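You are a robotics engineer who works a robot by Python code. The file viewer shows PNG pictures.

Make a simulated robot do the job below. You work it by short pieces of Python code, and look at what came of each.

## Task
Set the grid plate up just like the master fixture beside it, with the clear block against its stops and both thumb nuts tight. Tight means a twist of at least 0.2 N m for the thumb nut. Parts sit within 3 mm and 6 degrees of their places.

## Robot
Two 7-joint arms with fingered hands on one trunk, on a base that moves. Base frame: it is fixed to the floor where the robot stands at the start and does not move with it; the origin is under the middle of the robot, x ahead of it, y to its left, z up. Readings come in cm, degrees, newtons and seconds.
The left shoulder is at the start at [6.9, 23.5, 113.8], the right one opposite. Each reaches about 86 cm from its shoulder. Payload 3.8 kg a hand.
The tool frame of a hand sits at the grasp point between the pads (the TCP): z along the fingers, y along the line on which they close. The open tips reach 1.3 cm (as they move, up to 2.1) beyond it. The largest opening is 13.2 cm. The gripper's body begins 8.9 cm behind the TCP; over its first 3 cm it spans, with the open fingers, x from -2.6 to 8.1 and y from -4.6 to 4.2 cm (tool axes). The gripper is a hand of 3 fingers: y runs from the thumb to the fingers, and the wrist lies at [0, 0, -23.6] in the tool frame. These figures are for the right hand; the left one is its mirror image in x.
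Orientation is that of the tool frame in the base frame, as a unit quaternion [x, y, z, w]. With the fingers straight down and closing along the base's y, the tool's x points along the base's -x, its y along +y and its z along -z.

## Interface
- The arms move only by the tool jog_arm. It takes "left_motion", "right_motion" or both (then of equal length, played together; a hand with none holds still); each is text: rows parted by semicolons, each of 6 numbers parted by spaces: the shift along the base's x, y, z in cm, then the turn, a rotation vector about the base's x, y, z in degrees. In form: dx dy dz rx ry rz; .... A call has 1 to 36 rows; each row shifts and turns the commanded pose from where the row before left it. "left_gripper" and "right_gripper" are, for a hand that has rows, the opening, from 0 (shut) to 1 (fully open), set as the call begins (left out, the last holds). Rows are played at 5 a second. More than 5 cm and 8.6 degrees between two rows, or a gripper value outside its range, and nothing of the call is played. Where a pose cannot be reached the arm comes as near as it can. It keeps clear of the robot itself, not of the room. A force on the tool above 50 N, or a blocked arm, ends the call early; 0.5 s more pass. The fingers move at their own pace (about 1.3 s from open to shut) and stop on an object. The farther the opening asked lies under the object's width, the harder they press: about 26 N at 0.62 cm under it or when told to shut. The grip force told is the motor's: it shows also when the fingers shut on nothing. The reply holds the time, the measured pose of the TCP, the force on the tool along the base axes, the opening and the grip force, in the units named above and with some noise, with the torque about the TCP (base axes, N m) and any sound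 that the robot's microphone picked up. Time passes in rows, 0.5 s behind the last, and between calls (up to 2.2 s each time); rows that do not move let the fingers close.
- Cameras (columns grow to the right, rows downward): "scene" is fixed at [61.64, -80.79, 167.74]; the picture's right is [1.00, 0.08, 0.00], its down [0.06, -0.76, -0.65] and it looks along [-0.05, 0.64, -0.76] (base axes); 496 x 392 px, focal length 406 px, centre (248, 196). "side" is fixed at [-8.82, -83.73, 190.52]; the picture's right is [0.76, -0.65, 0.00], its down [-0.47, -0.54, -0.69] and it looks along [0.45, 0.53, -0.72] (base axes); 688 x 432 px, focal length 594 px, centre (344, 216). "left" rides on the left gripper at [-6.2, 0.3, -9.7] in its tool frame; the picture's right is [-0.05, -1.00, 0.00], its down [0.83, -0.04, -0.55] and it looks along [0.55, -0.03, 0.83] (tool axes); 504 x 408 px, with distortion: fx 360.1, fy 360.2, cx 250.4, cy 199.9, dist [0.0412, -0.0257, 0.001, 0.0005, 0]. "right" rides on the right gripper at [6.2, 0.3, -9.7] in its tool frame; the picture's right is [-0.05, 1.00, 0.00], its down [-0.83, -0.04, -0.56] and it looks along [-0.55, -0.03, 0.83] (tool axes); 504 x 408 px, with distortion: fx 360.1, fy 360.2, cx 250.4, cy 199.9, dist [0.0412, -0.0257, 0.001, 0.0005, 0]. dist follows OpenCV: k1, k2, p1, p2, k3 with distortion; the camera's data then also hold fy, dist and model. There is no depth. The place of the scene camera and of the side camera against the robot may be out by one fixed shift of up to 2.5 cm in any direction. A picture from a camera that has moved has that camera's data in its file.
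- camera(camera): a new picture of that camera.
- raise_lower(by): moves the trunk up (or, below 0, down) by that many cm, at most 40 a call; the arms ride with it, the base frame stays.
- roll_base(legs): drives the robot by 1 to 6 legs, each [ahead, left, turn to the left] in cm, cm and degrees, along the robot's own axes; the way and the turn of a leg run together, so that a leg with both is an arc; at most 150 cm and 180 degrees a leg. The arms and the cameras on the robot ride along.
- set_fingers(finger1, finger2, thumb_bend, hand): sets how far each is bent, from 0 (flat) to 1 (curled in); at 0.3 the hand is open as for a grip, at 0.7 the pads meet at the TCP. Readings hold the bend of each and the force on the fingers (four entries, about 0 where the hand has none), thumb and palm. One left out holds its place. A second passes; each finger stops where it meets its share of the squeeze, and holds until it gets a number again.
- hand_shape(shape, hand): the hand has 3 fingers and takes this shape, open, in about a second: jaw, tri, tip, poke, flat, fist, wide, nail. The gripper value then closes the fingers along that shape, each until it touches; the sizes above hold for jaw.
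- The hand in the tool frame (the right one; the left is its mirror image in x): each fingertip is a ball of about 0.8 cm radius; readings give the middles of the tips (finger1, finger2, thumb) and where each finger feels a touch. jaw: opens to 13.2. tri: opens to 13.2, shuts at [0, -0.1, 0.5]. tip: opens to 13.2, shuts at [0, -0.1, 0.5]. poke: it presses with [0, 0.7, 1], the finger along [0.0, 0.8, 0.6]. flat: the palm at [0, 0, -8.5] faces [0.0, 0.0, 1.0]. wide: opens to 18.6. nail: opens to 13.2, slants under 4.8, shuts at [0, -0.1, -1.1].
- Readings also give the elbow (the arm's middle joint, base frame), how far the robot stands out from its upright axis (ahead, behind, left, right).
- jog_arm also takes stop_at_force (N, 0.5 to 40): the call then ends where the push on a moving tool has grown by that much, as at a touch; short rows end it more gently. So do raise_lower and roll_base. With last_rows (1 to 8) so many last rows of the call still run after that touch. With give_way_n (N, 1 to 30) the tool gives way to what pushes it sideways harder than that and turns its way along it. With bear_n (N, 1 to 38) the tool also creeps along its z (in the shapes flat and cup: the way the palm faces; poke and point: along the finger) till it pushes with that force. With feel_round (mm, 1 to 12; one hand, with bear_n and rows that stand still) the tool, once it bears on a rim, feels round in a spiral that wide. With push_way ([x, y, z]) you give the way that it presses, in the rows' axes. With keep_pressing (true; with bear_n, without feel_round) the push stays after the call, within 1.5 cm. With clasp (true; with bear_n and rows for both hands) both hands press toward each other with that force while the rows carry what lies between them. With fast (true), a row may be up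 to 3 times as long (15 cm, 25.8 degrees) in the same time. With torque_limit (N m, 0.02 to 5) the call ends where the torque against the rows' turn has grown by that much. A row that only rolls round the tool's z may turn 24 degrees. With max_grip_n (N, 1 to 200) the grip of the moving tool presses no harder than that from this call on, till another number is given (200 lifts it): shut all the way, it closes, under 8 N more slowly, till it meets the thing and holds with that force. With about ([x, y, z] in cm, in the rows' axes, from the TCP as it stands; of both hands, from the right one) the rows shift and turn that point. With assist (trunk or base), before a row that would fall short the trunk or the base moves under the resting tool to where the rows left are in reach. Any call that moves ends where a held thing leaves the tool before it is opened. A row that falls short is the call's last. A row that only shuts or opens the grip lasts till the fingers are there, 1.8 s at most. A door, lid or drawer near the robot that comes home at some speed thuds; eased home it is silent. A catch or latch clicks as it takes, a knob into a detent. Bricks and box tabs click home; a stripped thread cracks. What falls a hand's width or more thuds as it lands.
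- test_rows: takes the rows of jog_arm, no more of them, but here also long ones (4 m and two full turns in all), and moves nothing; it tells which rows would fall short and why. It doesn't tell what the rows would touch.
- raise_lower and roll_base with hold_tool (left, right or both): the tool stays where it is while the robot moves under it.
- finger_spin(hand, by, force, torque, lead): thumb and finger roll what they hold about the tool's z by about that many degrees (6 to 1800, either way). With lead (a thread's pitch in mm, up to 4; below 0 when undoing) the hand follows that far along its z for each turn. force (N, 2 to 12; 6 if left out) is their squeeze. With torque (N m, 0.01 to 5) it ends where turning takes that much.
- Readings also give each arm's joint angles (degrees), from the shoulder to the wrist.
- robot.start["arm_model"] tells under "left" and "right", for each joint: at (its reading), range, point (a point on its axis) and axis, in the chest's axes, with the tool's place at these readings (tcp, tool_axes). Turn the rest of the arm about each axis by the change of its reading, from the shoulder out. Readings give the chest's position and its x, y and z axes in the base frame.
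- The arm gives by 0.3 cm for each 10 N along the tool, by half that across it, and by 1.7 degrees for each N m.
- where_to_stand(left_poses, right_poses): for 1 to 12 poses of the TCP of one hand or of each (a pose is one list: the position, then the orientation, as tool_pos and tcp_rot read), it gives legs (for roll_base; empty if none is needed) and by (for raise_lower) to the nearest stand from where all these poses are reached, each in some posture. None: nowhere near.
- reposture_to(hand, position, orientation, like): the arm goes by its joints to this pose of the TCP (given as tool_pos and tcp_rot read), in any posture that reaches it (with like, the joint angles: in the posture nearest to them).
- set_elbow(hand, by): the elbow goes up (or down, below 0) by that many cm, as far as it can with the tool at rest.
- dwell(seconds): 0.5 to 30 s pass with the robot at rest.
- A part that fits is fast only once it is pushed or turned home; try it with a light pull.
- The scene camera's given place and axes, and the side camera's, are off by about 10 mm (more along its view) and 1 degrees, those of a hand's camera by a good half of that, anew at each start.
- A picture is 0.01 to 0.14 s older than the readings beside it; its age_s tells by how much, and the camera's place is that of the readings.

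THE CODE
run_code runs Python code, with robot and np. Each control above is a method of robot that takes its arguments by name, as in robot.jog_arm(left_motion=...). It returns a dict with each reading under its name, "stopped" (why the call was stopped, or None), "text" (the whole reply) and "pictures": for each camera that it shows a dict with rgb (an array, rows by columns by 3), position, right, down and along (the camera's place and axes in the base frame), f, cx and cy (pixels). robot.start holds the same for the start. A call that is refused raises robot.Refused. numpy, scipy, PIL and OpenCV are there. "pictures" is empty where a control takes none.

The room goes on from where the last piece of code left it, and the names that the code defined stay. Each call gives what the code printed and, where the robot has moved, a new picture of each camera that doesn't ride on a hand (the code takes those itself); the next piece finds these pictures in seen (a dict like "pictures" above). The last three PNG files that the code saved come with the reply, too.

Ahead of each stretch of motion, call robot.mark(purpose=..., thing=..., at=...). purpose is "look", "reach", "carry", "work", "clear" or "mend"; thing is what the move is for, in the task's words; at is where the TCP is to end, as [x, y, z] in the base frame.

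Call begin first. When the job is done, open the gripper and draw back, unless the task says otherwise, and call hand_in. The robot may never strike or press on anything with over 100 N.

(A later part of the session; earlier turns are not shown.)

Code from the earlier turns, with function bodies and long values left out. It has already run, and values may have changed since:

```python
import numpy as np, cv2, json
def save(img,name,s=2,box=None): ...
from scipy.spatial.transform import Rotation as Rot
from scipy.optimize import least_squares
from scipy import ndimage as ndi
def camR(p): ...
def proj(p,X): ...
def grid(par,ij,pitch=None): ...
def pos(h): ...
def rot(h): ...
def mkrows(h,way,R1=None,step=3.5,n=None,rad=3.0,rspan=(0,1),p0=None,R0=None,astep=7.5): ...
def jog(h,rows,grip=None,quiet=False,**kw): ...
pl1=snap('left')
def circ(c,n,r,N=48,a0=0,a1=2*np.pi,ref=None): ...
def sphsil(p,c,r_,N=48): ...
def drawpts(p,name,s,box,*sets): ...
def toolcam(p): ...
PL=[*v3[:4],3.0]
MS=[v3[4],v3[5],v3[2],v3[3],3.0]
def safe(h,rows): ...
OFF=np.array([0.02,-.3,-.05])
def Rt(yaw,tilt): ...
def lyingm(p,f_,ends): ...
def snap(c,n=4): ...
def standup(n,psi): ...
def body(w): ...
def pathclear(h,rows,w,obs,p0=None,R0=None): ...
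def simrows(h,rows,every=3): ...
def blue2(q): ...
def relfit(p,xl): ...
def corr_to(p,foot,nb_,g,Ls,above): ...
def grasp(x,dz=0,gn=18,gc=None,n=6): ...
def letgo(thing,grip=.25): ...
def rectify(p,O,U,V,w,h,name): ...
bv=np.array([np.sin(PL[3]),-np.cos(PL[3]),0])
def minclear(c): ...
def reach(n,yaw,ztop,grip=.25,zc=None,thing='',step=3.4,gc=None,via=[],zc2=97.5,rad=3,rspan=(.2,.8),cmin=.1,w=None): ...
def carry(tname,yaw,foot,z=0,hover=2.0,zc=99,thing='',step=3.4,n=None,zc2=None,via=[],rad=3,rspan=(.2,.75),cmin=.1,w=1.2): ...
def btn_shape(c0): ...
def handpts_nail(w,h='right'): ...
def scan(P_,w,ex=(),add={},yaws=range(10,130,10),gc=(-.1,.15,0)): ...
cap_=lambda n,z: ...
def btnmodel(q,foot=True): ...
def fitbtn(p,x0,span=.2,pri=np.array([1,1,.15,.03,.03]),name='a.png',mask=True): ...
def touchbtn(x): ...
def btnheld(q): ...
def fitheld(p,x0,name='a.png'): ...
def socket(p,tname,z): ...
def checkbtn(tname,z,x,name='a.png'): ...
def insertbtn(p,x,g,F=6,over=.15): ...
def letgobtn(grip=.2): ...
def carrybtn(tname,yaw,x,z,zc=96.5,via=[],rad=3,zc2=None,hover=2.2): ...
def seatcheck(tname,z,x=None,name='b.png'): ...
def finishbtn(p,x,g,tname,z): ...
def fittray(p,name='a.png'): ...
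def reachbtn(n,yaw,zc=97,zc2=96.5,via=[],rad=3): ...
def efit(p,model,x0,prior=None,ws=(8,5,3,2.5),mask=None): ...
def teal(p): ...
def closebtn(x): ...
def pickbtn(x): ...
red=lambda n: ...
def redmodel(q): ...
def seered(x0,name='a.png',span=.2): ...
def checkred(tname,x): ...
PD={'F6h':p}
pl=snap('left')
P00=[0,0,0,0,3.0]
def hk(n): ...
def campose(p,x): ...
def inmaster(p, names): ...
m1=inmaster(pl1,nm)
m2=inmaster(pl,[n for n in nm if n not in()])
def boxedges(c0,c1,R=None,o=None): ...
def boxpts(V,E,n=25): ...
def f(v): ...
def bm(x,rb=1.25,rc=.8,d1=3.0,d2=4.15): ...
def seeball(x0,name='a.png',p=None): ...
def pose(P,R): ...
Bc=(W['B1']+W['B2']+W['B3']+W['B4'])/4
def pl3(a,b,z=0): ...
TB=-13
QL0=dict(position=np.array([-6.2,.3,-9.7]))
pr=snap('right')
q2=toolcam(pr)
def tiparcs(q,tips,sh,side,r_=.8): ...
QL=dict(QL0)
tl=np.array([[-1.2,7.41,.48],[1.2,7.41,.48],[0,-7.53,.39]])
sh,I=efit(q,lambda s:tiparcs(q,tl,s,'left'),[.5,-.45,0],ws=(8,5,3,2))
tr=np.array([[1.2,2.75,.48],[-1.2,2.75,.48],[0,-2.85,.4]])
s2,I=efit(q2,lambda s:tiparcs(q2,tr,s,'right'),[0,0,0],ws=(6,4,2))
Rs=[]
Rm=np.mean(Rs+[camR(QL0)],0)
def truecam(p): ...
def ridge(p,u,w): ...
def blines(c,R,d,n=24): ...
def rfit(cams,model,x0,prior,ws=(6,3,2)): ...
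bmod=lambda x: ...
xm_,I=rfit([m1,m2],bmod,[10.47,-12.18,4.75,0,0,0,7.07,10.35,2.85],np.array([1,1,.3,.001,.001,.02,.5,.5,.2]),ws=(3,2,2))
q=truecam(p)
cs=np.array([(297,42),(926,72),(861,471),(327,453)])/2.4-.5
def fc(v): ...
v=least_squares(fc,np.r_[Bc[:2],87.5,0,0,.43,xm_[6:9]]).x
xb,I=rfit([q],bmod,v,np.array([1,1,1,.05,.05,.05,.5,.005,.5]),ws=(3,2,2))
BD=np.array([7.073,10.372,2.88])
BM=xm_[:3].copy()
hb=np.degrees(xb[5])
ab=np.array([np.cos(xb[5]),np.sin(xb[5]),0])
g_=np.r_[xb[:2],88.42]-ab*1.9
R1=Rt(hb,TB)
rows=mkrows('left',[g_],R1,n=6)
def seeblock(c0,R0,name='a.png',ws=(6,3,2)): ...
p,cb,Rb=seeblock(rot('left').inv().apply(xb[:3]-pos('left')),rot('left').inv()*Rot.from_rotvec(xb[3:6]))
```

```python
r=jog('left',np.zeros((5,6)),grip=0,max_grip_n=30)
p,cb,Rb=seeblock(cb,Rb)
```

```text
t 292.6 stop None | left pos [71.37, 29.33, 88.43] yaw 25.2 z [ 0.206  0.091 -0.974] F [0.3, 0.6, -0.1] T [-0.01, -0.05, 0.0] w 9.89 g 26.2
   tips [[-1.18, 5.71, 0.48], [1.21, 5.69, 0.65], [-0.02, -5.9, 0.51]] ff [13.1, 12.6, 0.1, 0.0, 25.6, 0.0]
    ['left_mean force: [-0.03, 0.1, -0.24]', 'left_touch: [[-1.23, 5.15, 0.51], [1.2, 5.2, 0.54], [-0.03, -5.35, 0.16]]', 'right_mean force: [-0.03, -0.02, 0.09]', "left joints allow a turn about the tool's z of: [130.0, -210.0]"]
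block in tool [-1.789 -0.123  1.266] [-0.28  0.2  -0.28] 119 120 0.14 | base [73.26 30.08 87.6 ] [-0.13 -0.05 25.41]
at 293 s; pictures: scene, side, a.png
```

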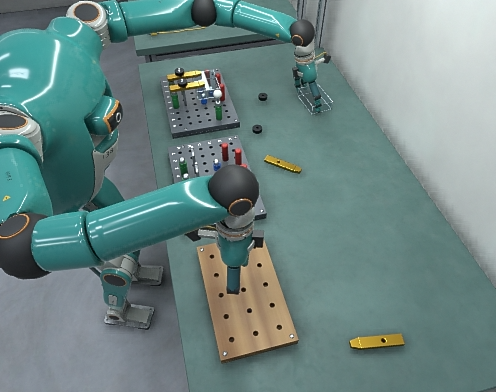

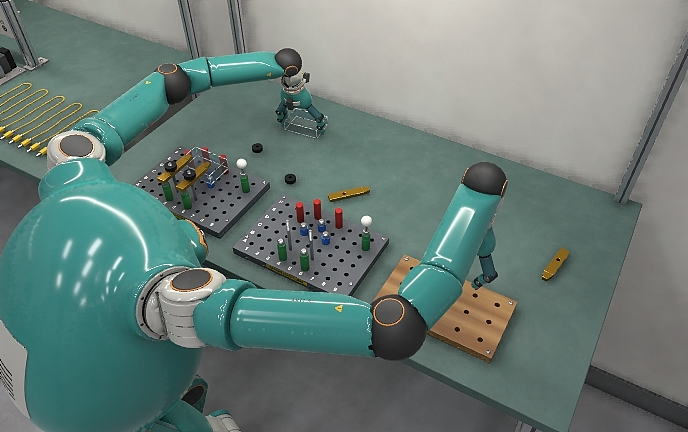

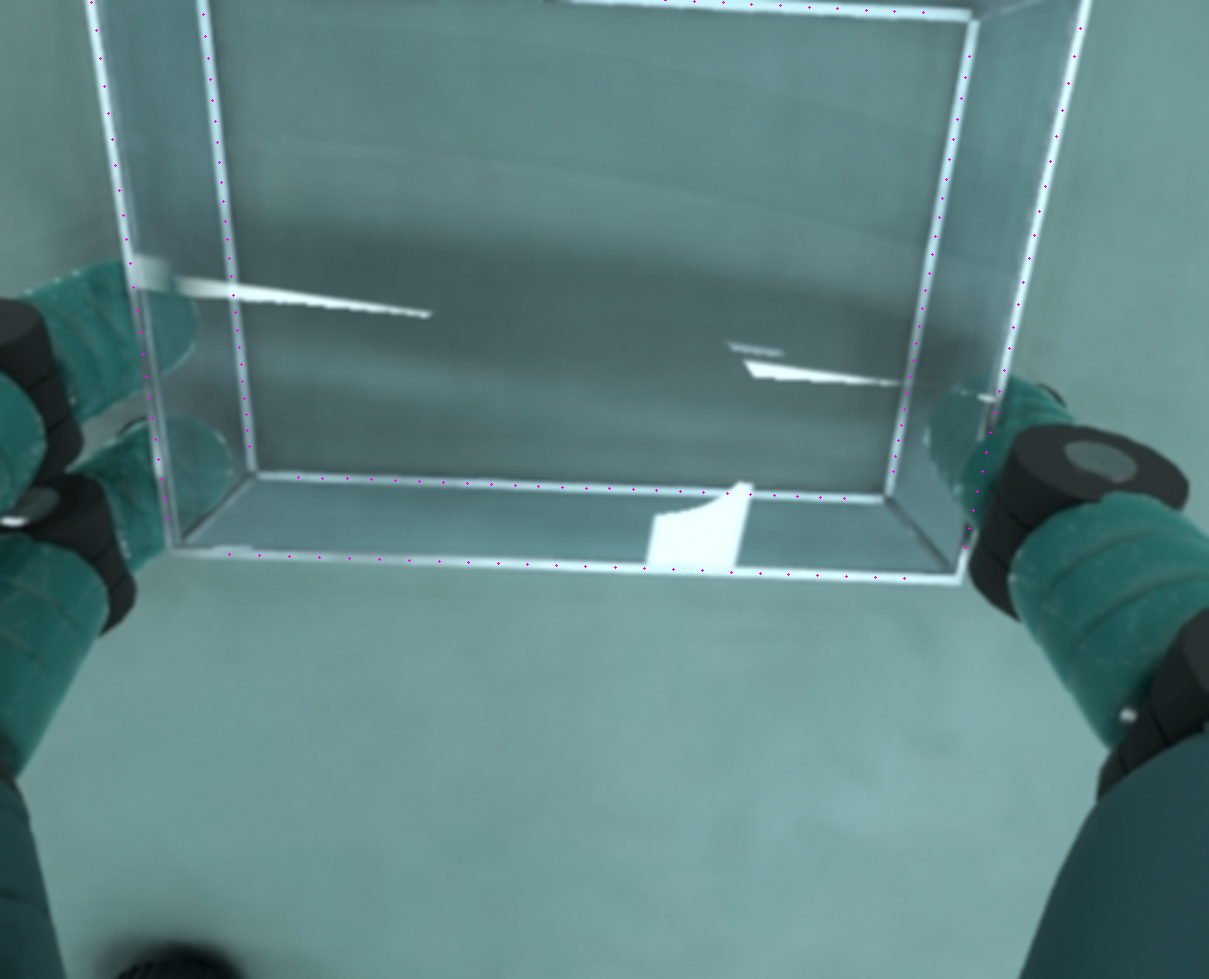

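```python
HP=np.degrees(PL[3]); Rpl=Rot.from_euler('z',HP,degrees=True)
R1=Rpl*Rb.inv(); ctg=pl3(10.5-.45,12.15+.45,4.8)+OFF
tg=ctg-R1.apply(cb); print(tg, R1.apply([0,0,1]))
robot.mark(purpose='carry',thing='clear block',at=tg.round(2).tolist())
p0=pos('left')
rows=np.vstack([[[0,0,.4,0,0,0]],mkrows('left',[p0+[-.5,-.3,6],[58,2,98.6],tg+[0,0,4.8],tg+[0,0,3.0]],R1,p0=p0+[0,0,.4],step=3.0,rad=3.5,rspan=(.15,.8))])
print(len(rows)); print(np.cumsum(rows[:,:3],0)[-9:]+p0)
r=jog('left',safe('left',rows))
p,cb,Rb=seeblock(cb,Rb)
```

```text
[45.66027908 -8.32459252 93.50985841] [ 0.21284447  0.07089686 -0.97451058]
21
[[59.36144689  4.87221014 98.15534307]
 [57.86534798  2.4369583  98.44566667]
 [55.94014101  0.30694795 98.54319932]
 [53.74892406 -1.55685733 98.50004523]
 [51.54247246 -3.40298609 98.44816534]
 [49.33602087 -5.24911484 98.39628545]
 [47.13529297 -7.09045461 98.23388539]
 [45.84108347 -8.17331425 97.41861856]
 [45.66027908 -8.32459252 96.50985841]]
t 297.3 stop None | left pos [45.58, -8.01, 96.32] yaw 19.5 z [ 0.207  0.078 -0.975] F [0.0, 0.6, -2.9] T [0.01, 0.03, -0.03] w 9.88 g 26.0
   tips [[-1.18, 5.71, 0.48], [1.21, 5.69, 0.65], [-0.02, -5.9, 0.51]] ff [12.9, 12.2, 0.1, 0.1, 25.2, 0.0]
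    ['left_touch: [[-1.23, 5.21, 0.53], [1.2, 5.3, 0.61], [0.05, -5.36, 0.28]]', "left joints allow a turn about the tool's z of: [190.0, -150.0]"]
block in tool [-1.742 -0.136  1.344] [-0.07  1.4   0.12] 128 128 0.09 | base [47.5  -7.47 95.39] [ 0.25  1.69 19.63]
at 297 s; pictures: scene, side, a.png
```

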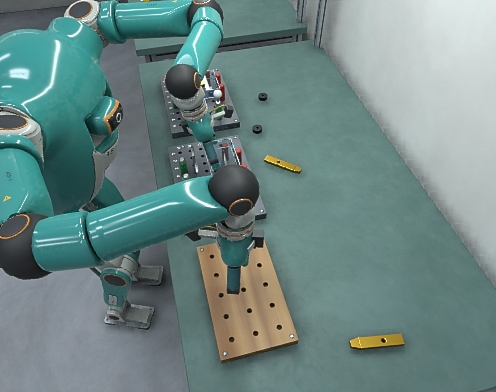

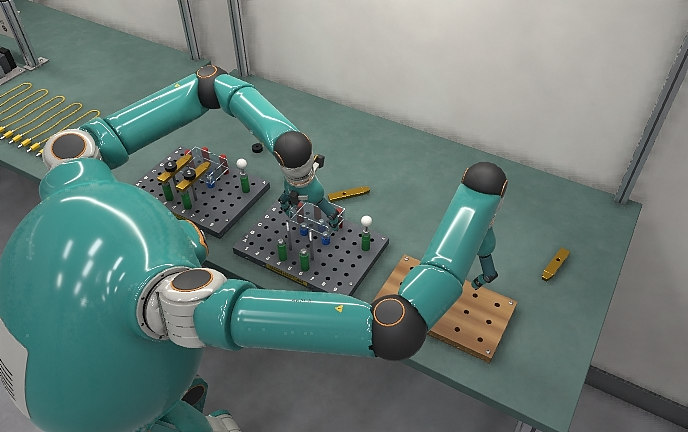

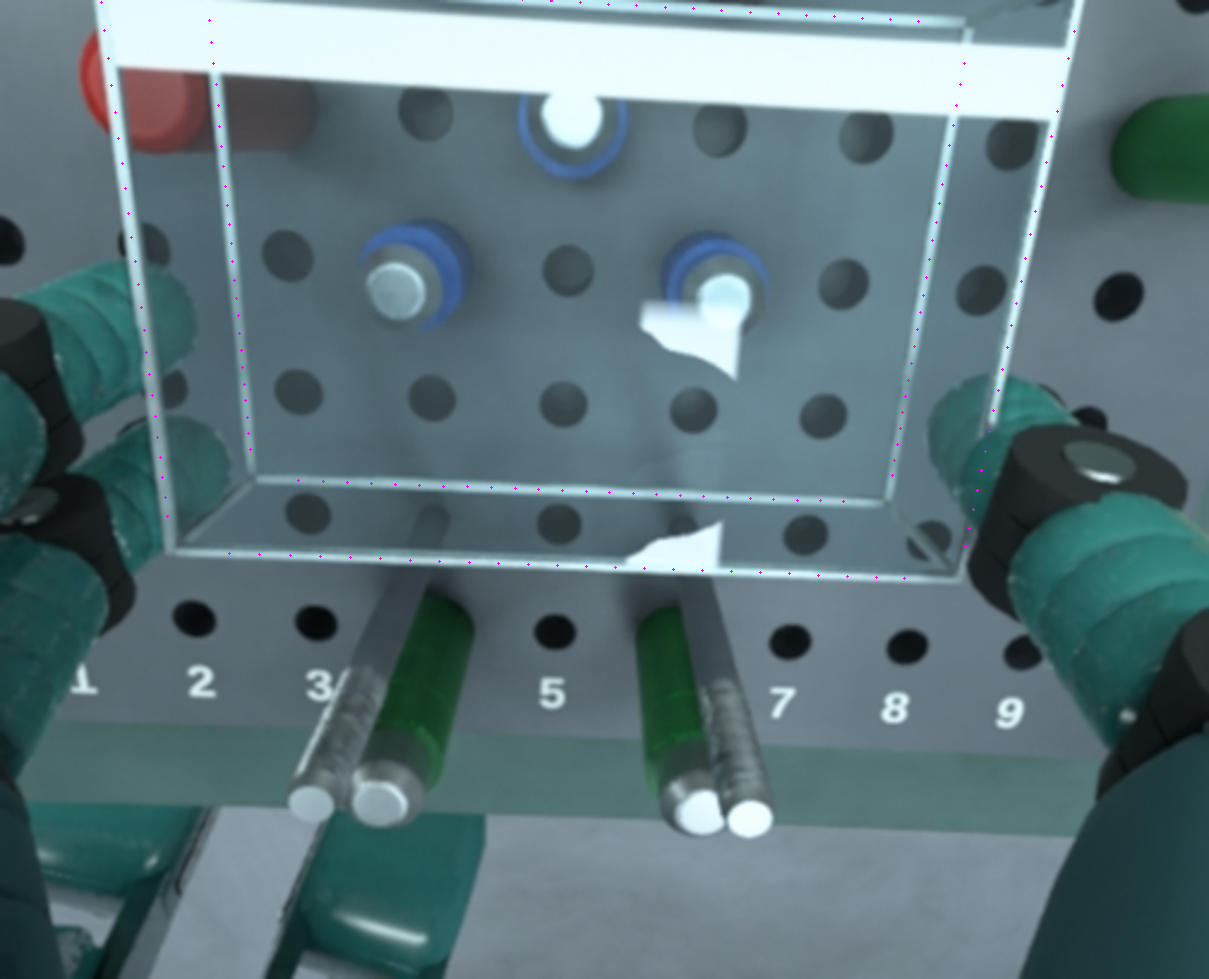

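```python
OCC=set('A4 A6 B4 B6 D4 D6 E5 E3 F4 F6 E9'.split()); ALLN=[a+str(b) for a in 'ABCDEF' for b in range(1,10)]
def toP(q):  # base-frame camera -> plate frame camera
    q=dict(q); q.pop('_f',None); q.pop('_g',None); Ri=Rpl.inv(); q['position']=Ri.apply(q['position']-np.array(PL[:3])-OFF)
    for k in('right','down','along'): q[k]=Ri.apply(np.array(q[k]))
    return q
def camplate(p,span=.7,skip=(),verbose=True,rp=.01):
    q=toP(truecam(p)); img=p['rgb'].astype(float); g=ndi.gaussian_filter(img.mean(2),1.0)
    G=np.array([grid(P00,[hk(n)])[0] for n in ALLN if n not in OCC and n not in skip]); zz=np.array([0,0,1.])
    G=G[((G-q['position'])@q['along'])>.7*np.linalg.norm(G-q['position'],axis=1)]
    th=np.arange(12)*np.pi/6; ring=np.c_[np.cos(th),np.sin(th),0*th]
    def score(d):
        ui=proj(q,(G[:,None]+d+ring*.4).reshape(-1,3)); uo=proj(q,(G[:,None]+d+ring*.72).reshape(-1,3))
        s=lambda u:ndi.map_coordinates(g,[u[:,1],u[:,0]],order=1,mode='nearest').reshape(-1,12)
        vis=((uo.min(1)>2)&(uo[:,0]<501)&(uo[:,1]<405)).reshape(-1,12).all(1)
        a,b=s(ui),s(uo); return np.sort((b-a)/(b+5),axis=1)[:,1]*vis
    best=max(((np.clip(score(np.array([dx,dy,0])),0,.3).sum(),dx,dy) for dx in np.arange(-span,span+.01,.1) for dy in np.arange(-span,span+.01,.1)))
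    x=np.array([best[1],best[2],0,0,0,0.]); use=G[score(x[:3])>.04]; c0=q['position']
    tf=lambda x,X:Rot.from_rotvec(x[3:6]).apply(np.array(X)-use.mean(0))+use.mean(0)+x[:3]
    model=lambda x:[circ(c,Rot.from_rotvec(x[3:6]).apply(zz),.543,16) for c in tf(x,use)]
    x,I=efit(q,model,x,prior=np.array([1,1,.3,rp,rp,rp]),ws=(4,3,2))
    Ri=Rot.from_rotvec(x[3:6]).inv(); o=dict(q); o['position']=Ri.apply(q['position']-x[:3]-use.mean(0))+use.mean(0)
    for k in('right','down','along'): o[k]=Ri.apply(np.array(q[k]))
    if verbose: print('plate',x[:3].round(2),np.degrees(x[3:]).round(2),len(use),I['inl'],I['n'],I['med'])
    o['u']=I['u']; return o
def tool2P(p,qP):
    q=toolcam(p); M=camR(qP).T@camR(q); R=Rot.from_matrix(M); return R,qP['position']-M@q['position']
def blockP(p,cb,Rb,name='a.png'):
    qP=camplate(p); R,o=tool2P(p,qP); c=o+R.apply(cb); rv=(R*Rb).as_rotvec(degrees=True)
    print('block in plate a,b,z',(c*[1,-1,1]).round(3),'minus master',((c-BM)*[1,-1,1]).round(3),'rot',rv.round(2),'tcp',(o*[1,-1,1]).round(2))
    drawpts(qP,name,2.4,(0,0,504,408),proj(qP,np.vstack(blines(c,R*Rb,BD))),qP['u']); return qP,c,R*Rb,o
qP,c,Rc,o=blockP(p,cb,Rb); PD['Bp']=p
```

```text
plate [0.22 0.09 0.23] [-0.06 -0.18  0.16] 24 372 375 0.15
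block in plate a,b,z [ 9.857 12.377  7.276] minus master [-0.616  0.18   2.461] rot [0.59 1.8  0.06] tcp [ 7.87 12.24  8.21]
at 297 s; pictures: a.png
```

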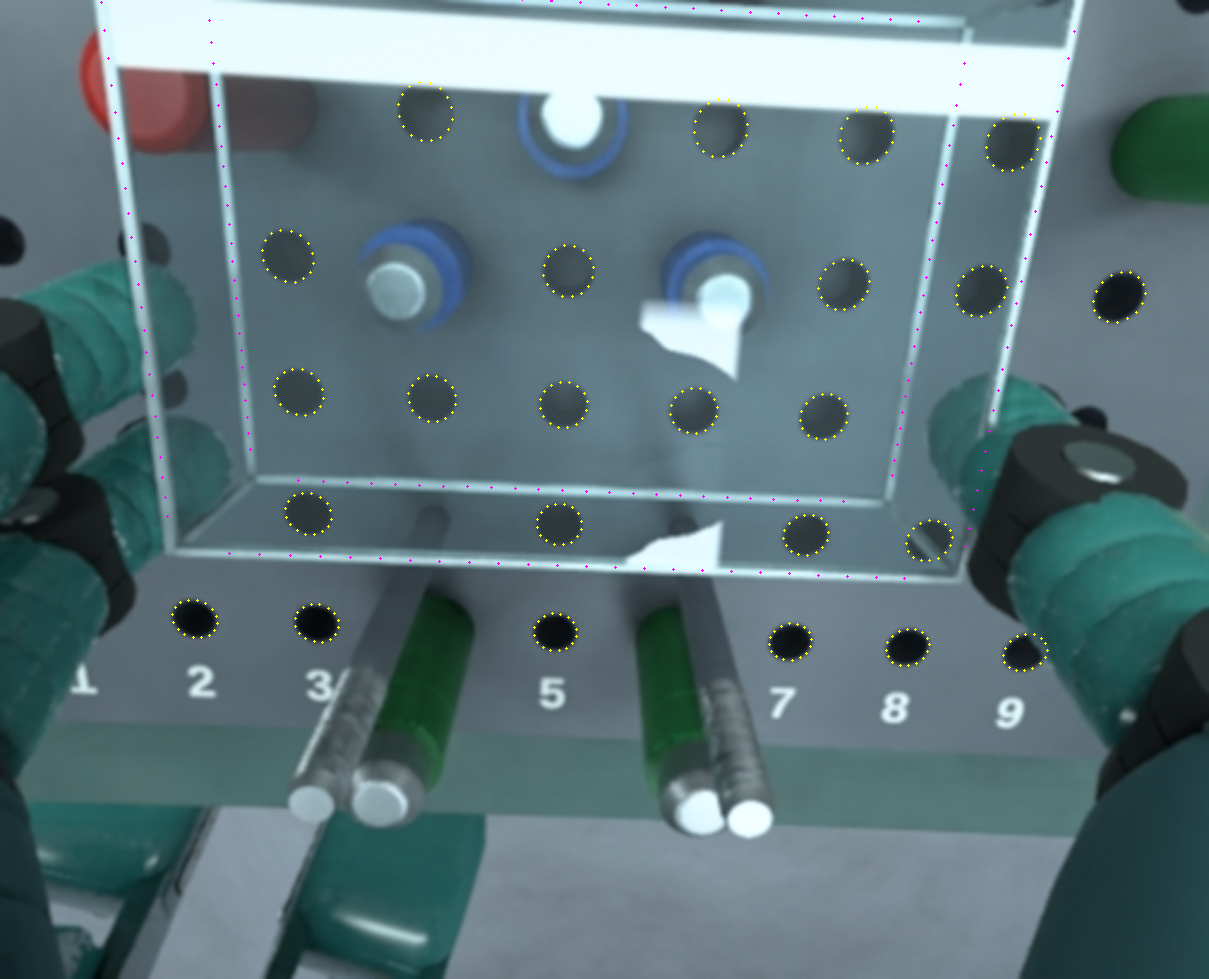

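```python
def moveblock(c,Rc,o,da,db,dz):
    tgt=BM+[da,-db,dz]; dR=Rc.inv(); o2=tgt+dR.apply(o-c)
    return Rpl.apply(o2-o),Rpl.apply(dR.as_rotvec(degrees=True))
d,a=moveblock(c,Rc,o,-.25,.25,.3); print(d.round(3),a.round(2))
robot.mark(purpose='carry',thing='clear block',at=(pos('left')+d).round(2).tolist())
rows=[[d[0]*.6,d[1]*.6,d[2]*.1,*(a*.6)],[d[0]*.4,d[1]*.4,d[2]*.2,*(a*.4)]]+[[0,0,d[2]*f,0,0,0] for f in(.22,.22,.16,.1)]
r=jog('left',rows,stop_at_force=6)
p,cb,Rb=seeblock(cb,Rb); qP,c,Rc,o=blockP(p,cb,Rb)
```

```text
[ 0.338  0.057 -2.225] [ 0.04 -1.89 -0.06]
t 299.0 stop None | left pos [46.02, -8.1, 94.3] yaw 19.1 z [ 0.237  0.076 -0.969] F [0.1, 1.1, -2.4] T [-0.01, 0.04, 0.03] w 9.88 g 25.7
   tips [[-1.18, 5.71, 0.48], [1.21, 5.69, 0.65], [-0.02, -5.9, 0.51]] ff [12.9, 12.2, 0.1, 0.0, 25.1, 0.0]
    ['left_touch: [[-1.21, 5.22, 0.51], [1.11, 5.23, 0.61], [0.03, -5.28, 0.26]]', "left joints allow a turn about the tool's z of: [190.0, -150.0]"]
block in tool [-1.743 -0.111  1.348] [ 0.36  0.24 -0.18] 128 129 0.08 | base [47.97 -7.55 93.43] [-0.48  0.14 19.32]
plate [ 0.19 -0.05  0.3 ] [-0.11 -0.12  0.06] 20 306 317 0.22
block in plate a,b,z [10.286 12.462  5.246] minus master [-0.187  0.265  0.431] rot [-0.34  0.33 -0.16] tcp [ 8.27 12.33  6.12]
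at 299 s; pictures: scene, side, a.png
```

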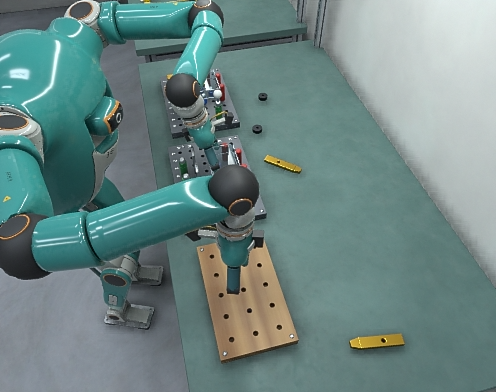

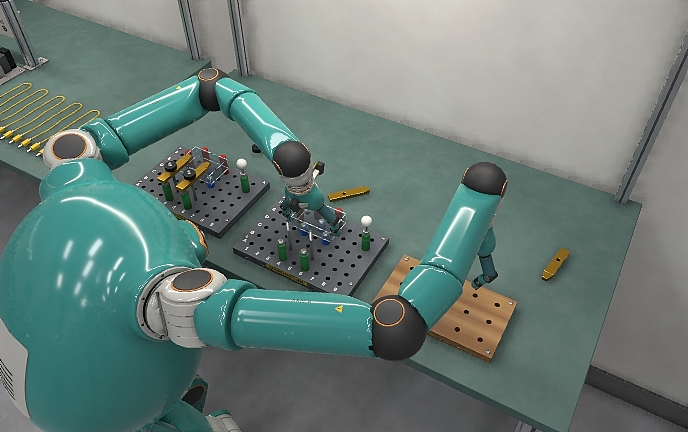

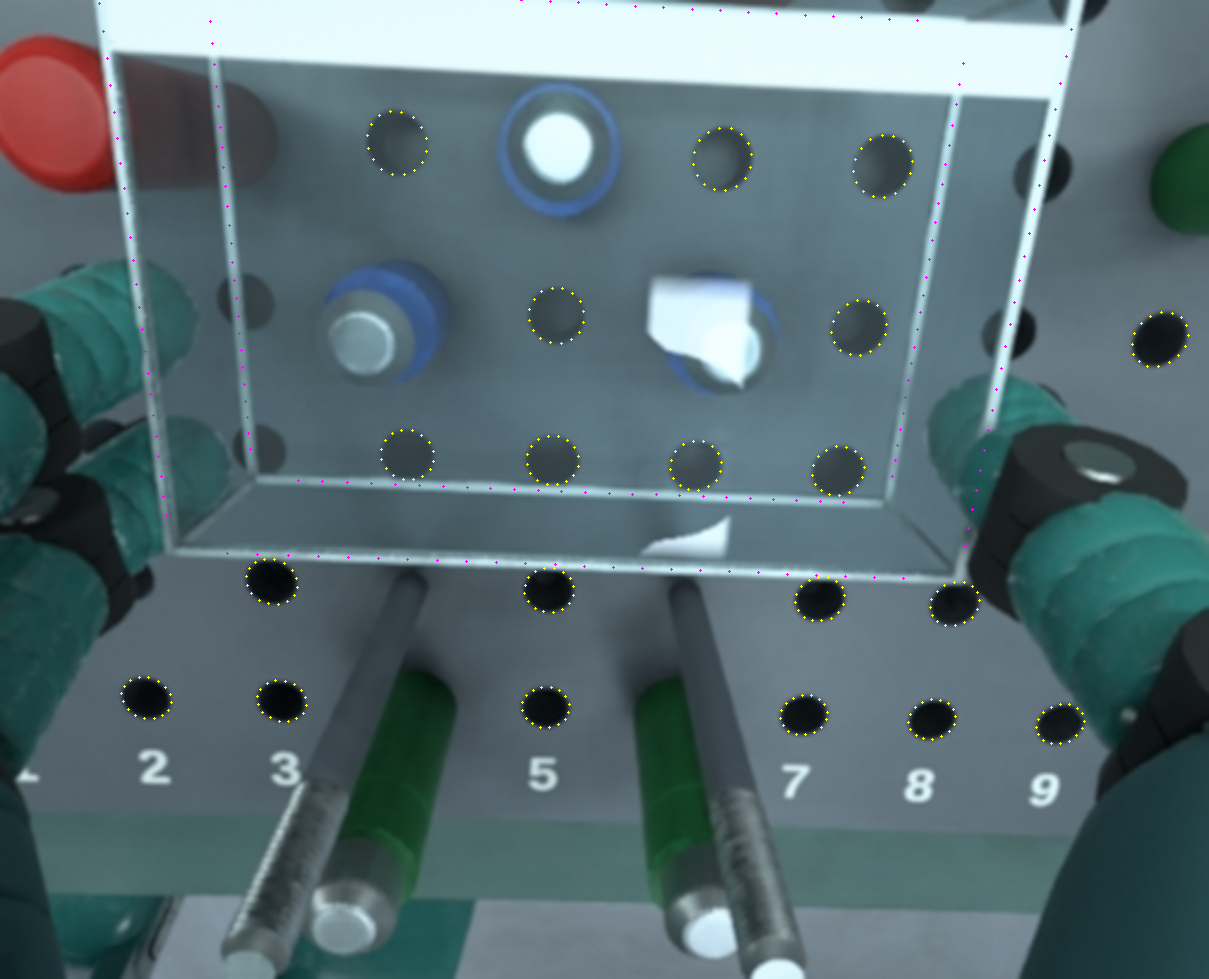

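```python
def e3top(p,qP,x0=(12,-6,5.5)):
    x,I=efit(qP,lambda x:[circ(x,[0,0,1],.9,24,np.radians(-10),np.radians(70)),circ(x,[0,0,1],.9,24,np.radians(110),np.radians(190))],np.array(x0)-[0,0,.15],prior=np.array([.3,.3,.01]),ws=(5,3,2))
    return (x*[1,-1,1]).round(3),I['inl'],I['n']
print(e3top(p,qP))
d,a=moveblock(c,Rc,o,.06,-.08,.13); print(d.round(3),a.round(2))
robot.mark(purpose='work',thing='clear block',at=(pos('left')+d).round(2).tolist())
r=jog('left',[[*(d*f),*(a*f)] for f in(.4,.35,.25)],stop_at_force=5)
p,cb,Rb=seeblock(cb,Rb); qP,c,Rc,o=blockP(p,cb,Rb); print(e3top(p,qP))
```

```text
(array([11.988,  5.985,  5.346]), 34, 34)
[ 0.117  0.396 -0.312] [ 0.43 -0.2   0.16]
t 299.9 stop None | left pos [46.13, -7.76, 93.88] yaw 19.1 z [ 0.245  0.075 -0.967] F [0.2, 0.4, -3.2] T [0.0, 0.06, 0.0] w 9.88 g 26.1
   tips [[-1.18, 5.71, 0.48], [1.21, 5.69, 0.65], [-0.02, -5.9, 0.51]] ff [12.9, 12.2, 0.1, 0.0, 25.0, 0.0]
    ['left_touch: [[-1.2, 5.18, 0.48], [1.22, 5.23, 0.63], [0.08, -5.31, 0.14]]', "left joints allow a turn about the tool's z of: [190.0, -150.0]"]
block in tool [-1.765 -0.123  1.343] [-0.17  0.33  0.09] 128 128 0.15 | base [48.11 -7.21 93.03] [-0.46  0.04 19.25]
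plate [ 0.18 -0.03  0.21] [-0.17 -0.19  0.04] 16 244 251 0.29
block in plate a,b,z [10.538 12.226  4.932] minus master [0.065 0.029 0.116] rot [-0.27  0.3  -0.21] tcp [ 8.49 12.08  5.78]
(array([11.986,  5.989,  5.345]), 40, 40)
at 300 s; pictures: scene, side, a.png
```

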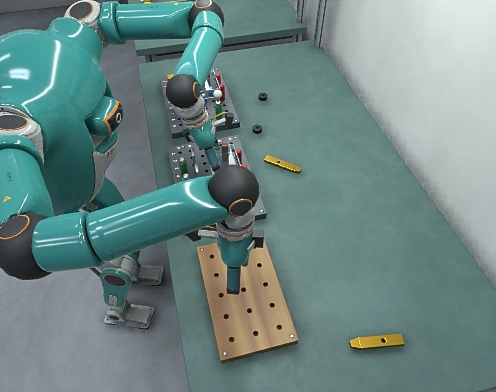

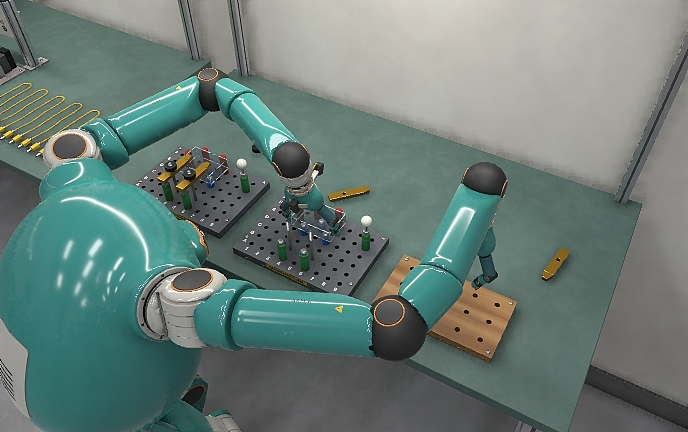

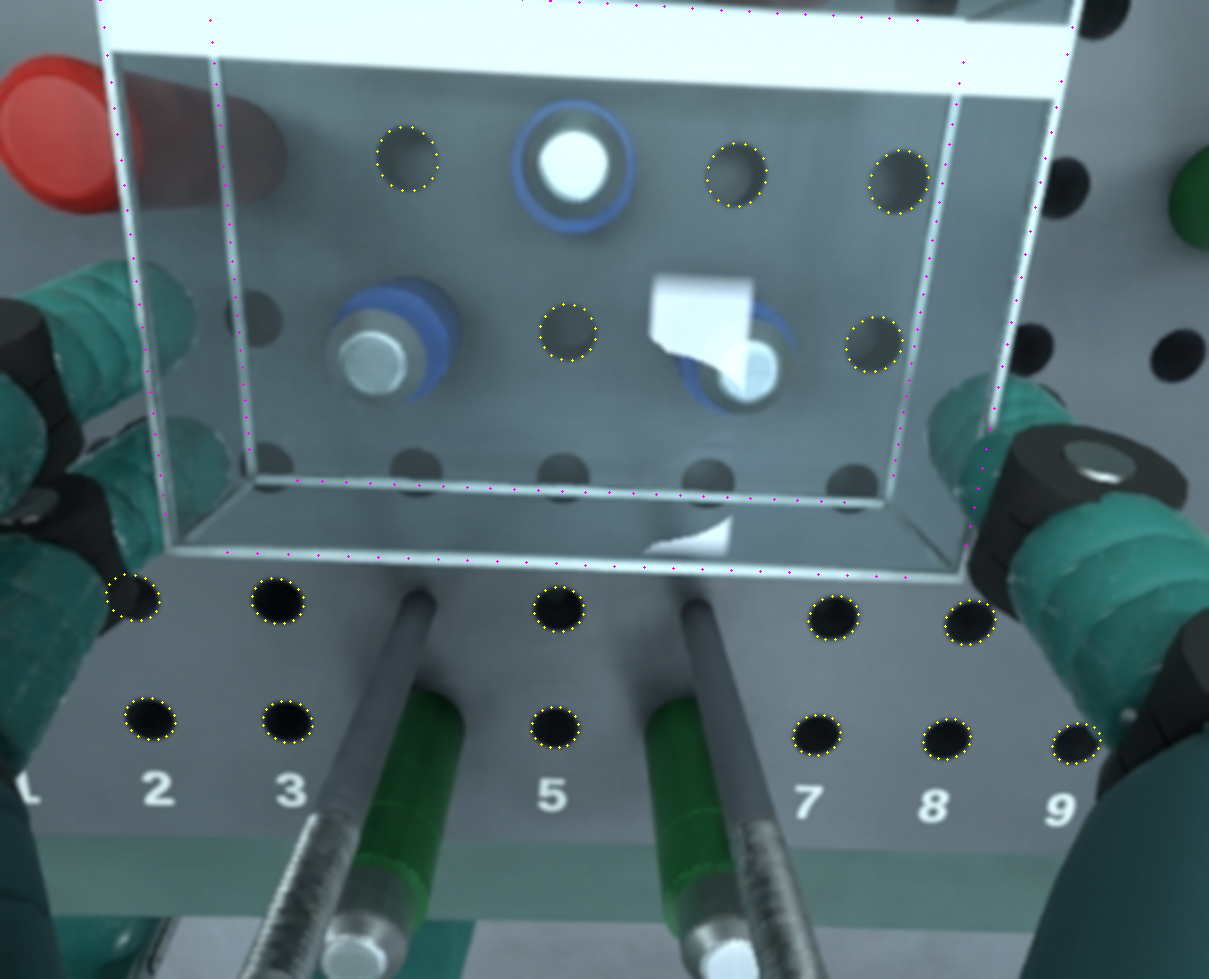

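```python
d=-bv*.13
r=jog('left',[[d[0],d[1],0,0,0,0],[0,0,-.1,0,0,0],[0,0,-.12,0,0,0],[0,0,-.1,0,0,0],[0]*6,[0]*6],stop_at_force=6)
p,cb,Rb=seeblock(cb,Rb); qP,c,Rc,o=blockP(p,cb,Rb); print(e3top(p,qP))
```

```text
t 301.3 stop None | left pos [45.98, -7.69, 93.78] yaw 19.5 z [ 0.246  0.08  -0.966] F [-0.4, -0.1, 3.0] T [0.0, 0.04, -0.02] w 9.85 g 26.1
   tips [[-1.18, 5.71, 0.48], [1.21, 5.69, 0.65], [-0.02, -5.9, 0.51]] ff [12.7, 12.2, 0.0, 0.0, 25.6, 0.0]
    ['left_mean force: [0.02, -0.1, 2.09]', 'left_touch: [[-1.22, 5.2, 0.52], [1.16, 5.09, 0.6], [0.04, -5.3, 0.12]]', 'right_mean force: [0.1, 0.02, 0.39]', "left joints allow a turn about the tool's z of: [190.0, -150.0]"]
block in tool [-1.758 -0.122  1.303] [-0.01 -0.62  0.01] 127 128 0.13 | base [47.94 -7.13 92.98] [-0.16 -0.7  19.62]
plate [ 0.08 -0.11  0.28] [-0.18 -0.22  0.18] 17 261 265 0.27
block in plate a,b,z [10.517 12.025  4.804] minus master [ 0.044 -0.172 -0.012] rot [-0.09 -0.44  0.02] tcp [ 8.49 11.9   5.62]
(array([11.96 ,  5.802,  5.347]), 36, 36)
at 301 s; pictures: scene, side, a.png
```

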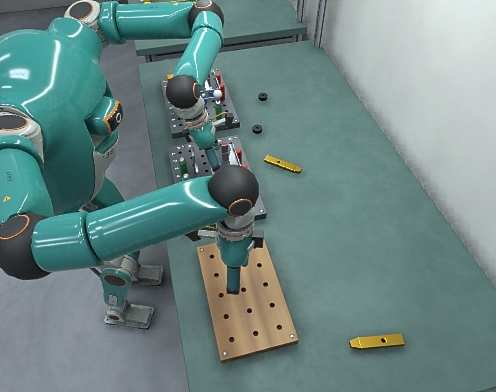

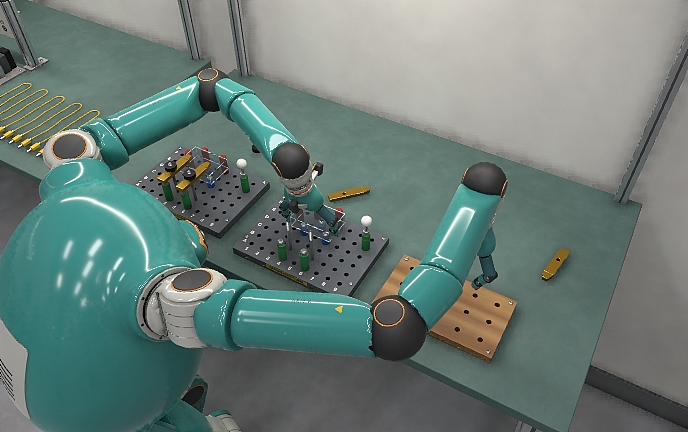

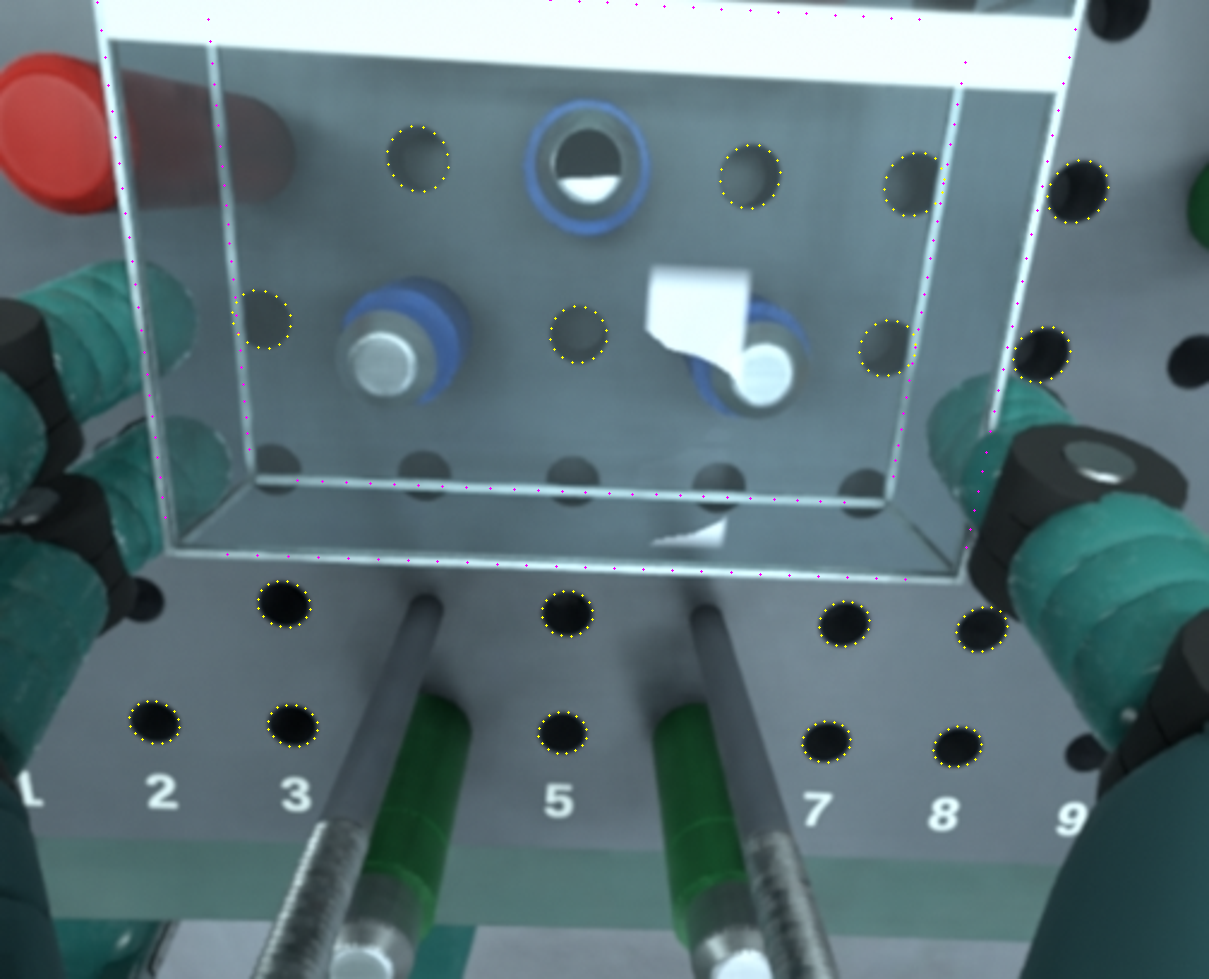

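```python
def btops(qP):
    out={}
    for n in('D4','D6','E5'):
        c0=grid(P00,[hk(n)])[0]+[0,0,3.3]
        x,I=efit(qP,lambda x:[circ(x[:3],[0,0,1],x[3],24)],np.r_[c0,.48],prior=np.array([.3,.3,.005,.05]),ws=(4,2.5,2)); out[n]=((x[:3]-c0)*[1,-1,1]).round(3).tolist()+[round(x[3],2),I['inl']]
    return out
print(btops(camplate(PD['Bp']))); print(btops(qP))
d=bv*.09
r=jog('left',[[d[0],d[1],.05,0,0,0],[0]*6,[0]*6])
p,cb,Rb=seeblock(cb,Rb); qP,c,Rc,o=blockP(p,cb,Rb); print(e3top(p,qP)); print(btops(qP))
```

```text
plate [0.22 0.09 0.23] [-0.06 -0.18  0.16] 24 372 375 0.15
{'D4': [-0.06, 0.012, 0.0, np.float64(0.5), 23], 'D6': [0.064, -0.056, -0.0, np.float64(0.47), 18], 'E5': [-0.005, 0.066, 0.0, np.float64(0.49), 18]}
{'D4': [-0.049, 0.0, 0.0, np.float64(0.5), 21], 'D6': [0.057, -0.08, -0.0, np.float64(0.48), 21], 'E5': [-0.01, 0.054, 0.0, np.float64(0.48), 23]}
t 302.0 stop None | left pos [46.2, -7.78, 93.7] yaw 19.5 z [ 0.244  0.082 -0.966] F [-1.1, 0.6, 2.8] T [-0.07, 0.02, 0.01] w 9.85 g 25.9
   tips [[-1.18, 5.71, 0.48], [1.21, 5.69, 0.65], [-0.02, -5.9, 0.51]] ff [13.4, 12.8, 0.0, 0.0, 25.1, 0.1]
    ['left_mean force: [-0.93, 0.72, 3.3]', 'left_touch: [[-1.12, 5.24, 0.48], [1.15, 5.17, 0.6], [-0.02, -5.33, 0.21]]', 'right_mean force: [0.29, 0.07, 0.43]', "left joints allow a turn about the tool's z of: [190.0, -150.0]"]
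block in tool [-1.756 -0.113  1.327] [ 0.    0.27 -0.05] 127 128 0.06 | base [48.16 -7.21 92.87] [-0.11 -0.32 19.68]
plate [ 0.21 -0.18  0.2 ] [-0.16 -0.16  0.17] 18 272 288 0.28
block in plate a,b,z [10.56  12.098  4.781] minus master [ 0.087 -0.099 -0.035] rot [ 0.   -0.13  0.09] tcp [ 8.52 11.98  5.62]
(array([11.997,  5.918,  5.346]), 38, 38)
{'D4': [-0.045, 0.013, 0.0, np.float64(0.5), 21], 'D6': [0.073, -0.029, -0.0, np.float64(0.47), 21], 'E5': [-0.01, 0.057, 0.0, np.float64(0.48), 24]}
at 302 s; pictures: scene, side, a.png
```

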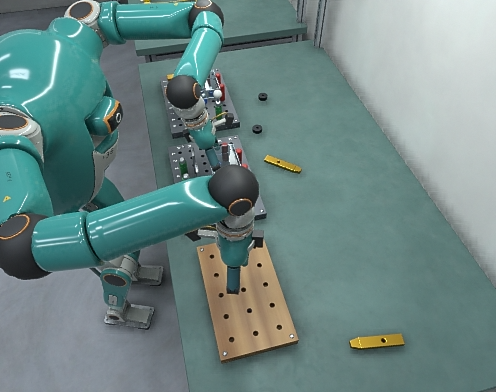

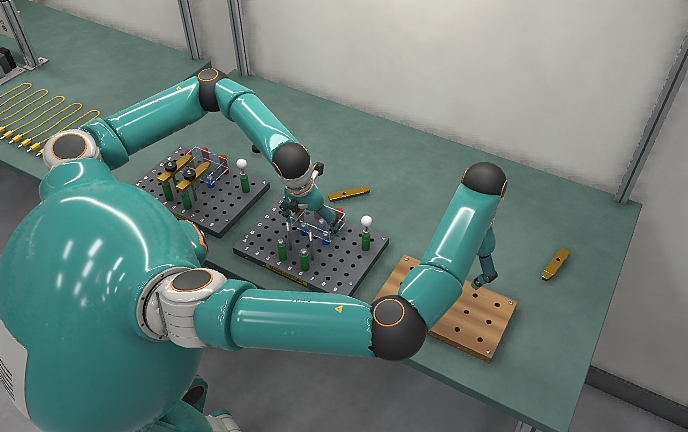

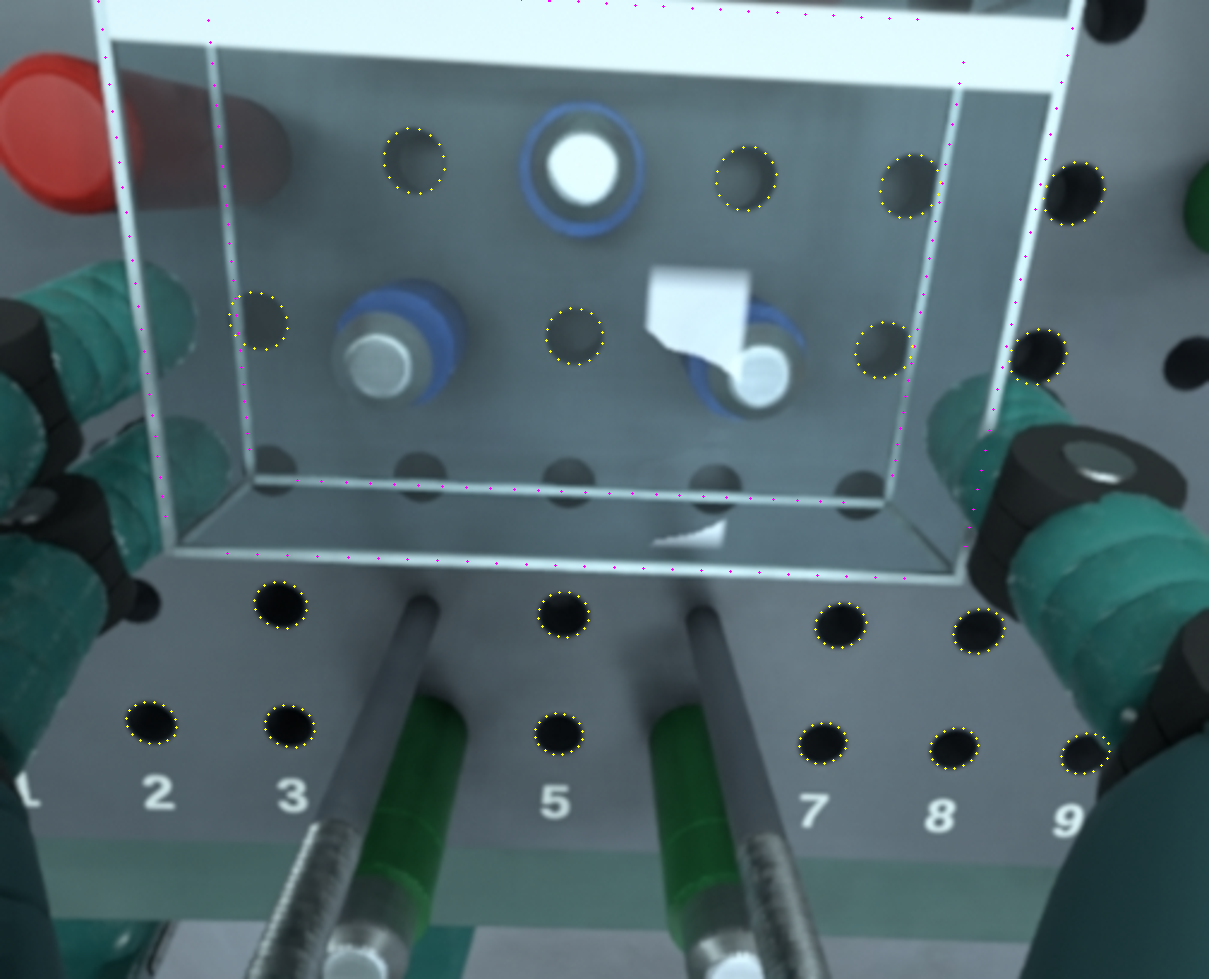

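```python
robot.mark(purpose='clear',thing='clear block',at=pos('left').round(2).tolist())
r=jog('left',np.zeros((1,6)),grip=.9)
p,cb,Rb=seeblock(cb,Rb); qP,c,Rc,o=blockP(p,cb,Rb); print(e3top(p,qP)); print(btops(qP)); PD['Bo']=p
```

```text
t 303.8 stop None | left pos [46.2, -7.77, 93.73] yaw 19.5 z [ 0.245  0.082 -0.966] F [0.6, 0.8, -0.4] T [-0.05, -0.04, 0.02] w 11.9 g 0.0
   tips [[-1.19, 6.66, 0.52], [1.21, 6.7, 0.66], [0.02, -6.85, 0.42]] ff [0.0, 0.0, 0.0, 0.2, 0.0, 0.1]
    ['left_mean force: [-0.05, -0.03, -0.33]', 'right_mean force: [0.06, 0.05, -0.11]', "left joints allow a turn about the tool's z of: [190.0, -150.0]"]
block in tool [-1.754 -0.141  1.348] [ 0.04 -0.02  0.02] 134 134 0.15 | base [48.17 -7.22 92.88] [-0.13 -0.46 19.65]
plate [ 0.23 -0.18  0.2 ] [-0.26 -0.15  0.21] 19 290 299 0.3
block in plate a,b,z [10.551 12.125  4.807] minus master [ 0.078 -0.071 -0.009] rot [ 0.06 -0.29  0.02] tcp [ 8.51 11.98  5.66]
(array([11.98 ,  5.951,  5.345]), 42, 42)
{'D4': [-0.052, 0.017, 0.0, np.float64(0.5), 22], 'D6': [0.067, -0.04, -0.0, np.float64(0.48), 21], 'E5': [-0.013, 0.062, 0.0, np.float64(0.49), 24]}
at 304 s; pictures: scene, side, a.png
```

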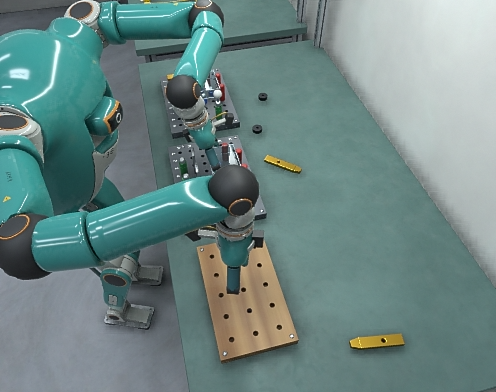

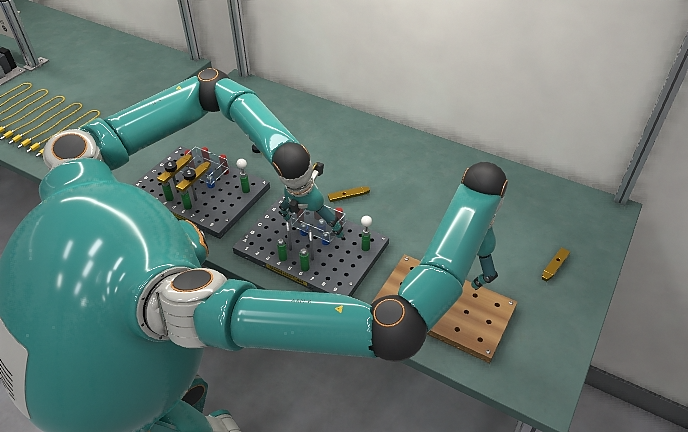

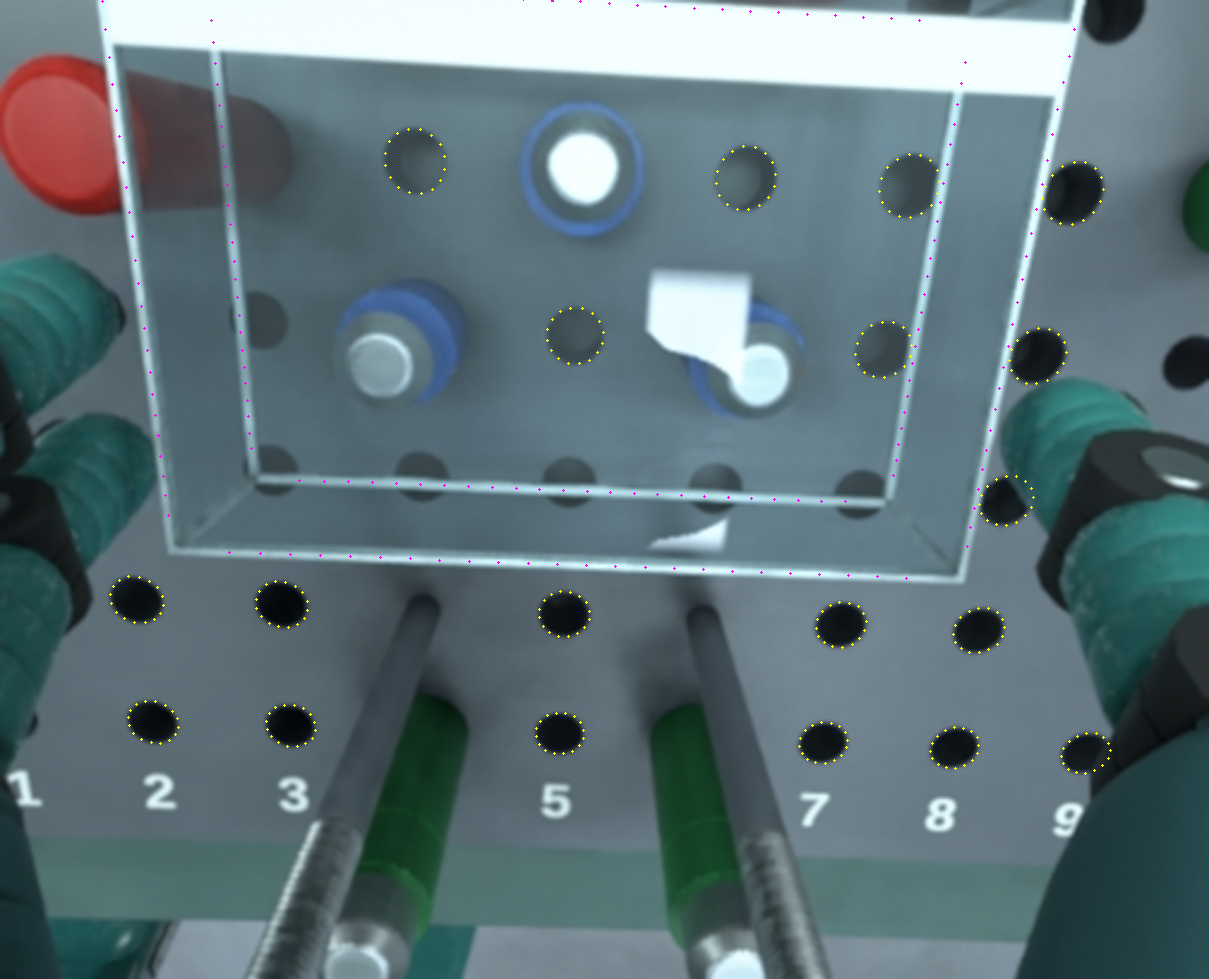

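```python
cA=camplate(PD['F6o']); cB=camplate(PD['E3o']); cC=camplate(PD['F6h'])
save(PD['F6o']['rgb'],'a.png',6,(90,265,280,340)); save(PD['E3o']['rgb'],'b.png',6,(95,270,245,385)); save(pl1['rgb'],'c.png',7,(185,175,325,310))
```

```text
plate [0.14 0.03 0.21] [-0.31  0.17  0.08] 6 92 93 0.1
plate [-0.03 -0.05  0.03] [-0.09  0.22 -0.01] 7 106 107 0.14
plate [ 0.04 -0.12  0.17] [-0.2  -0.07 -0.  ] 6 90 93 0.1
at 304 s; pictures: a.png, b.png, c.png
```

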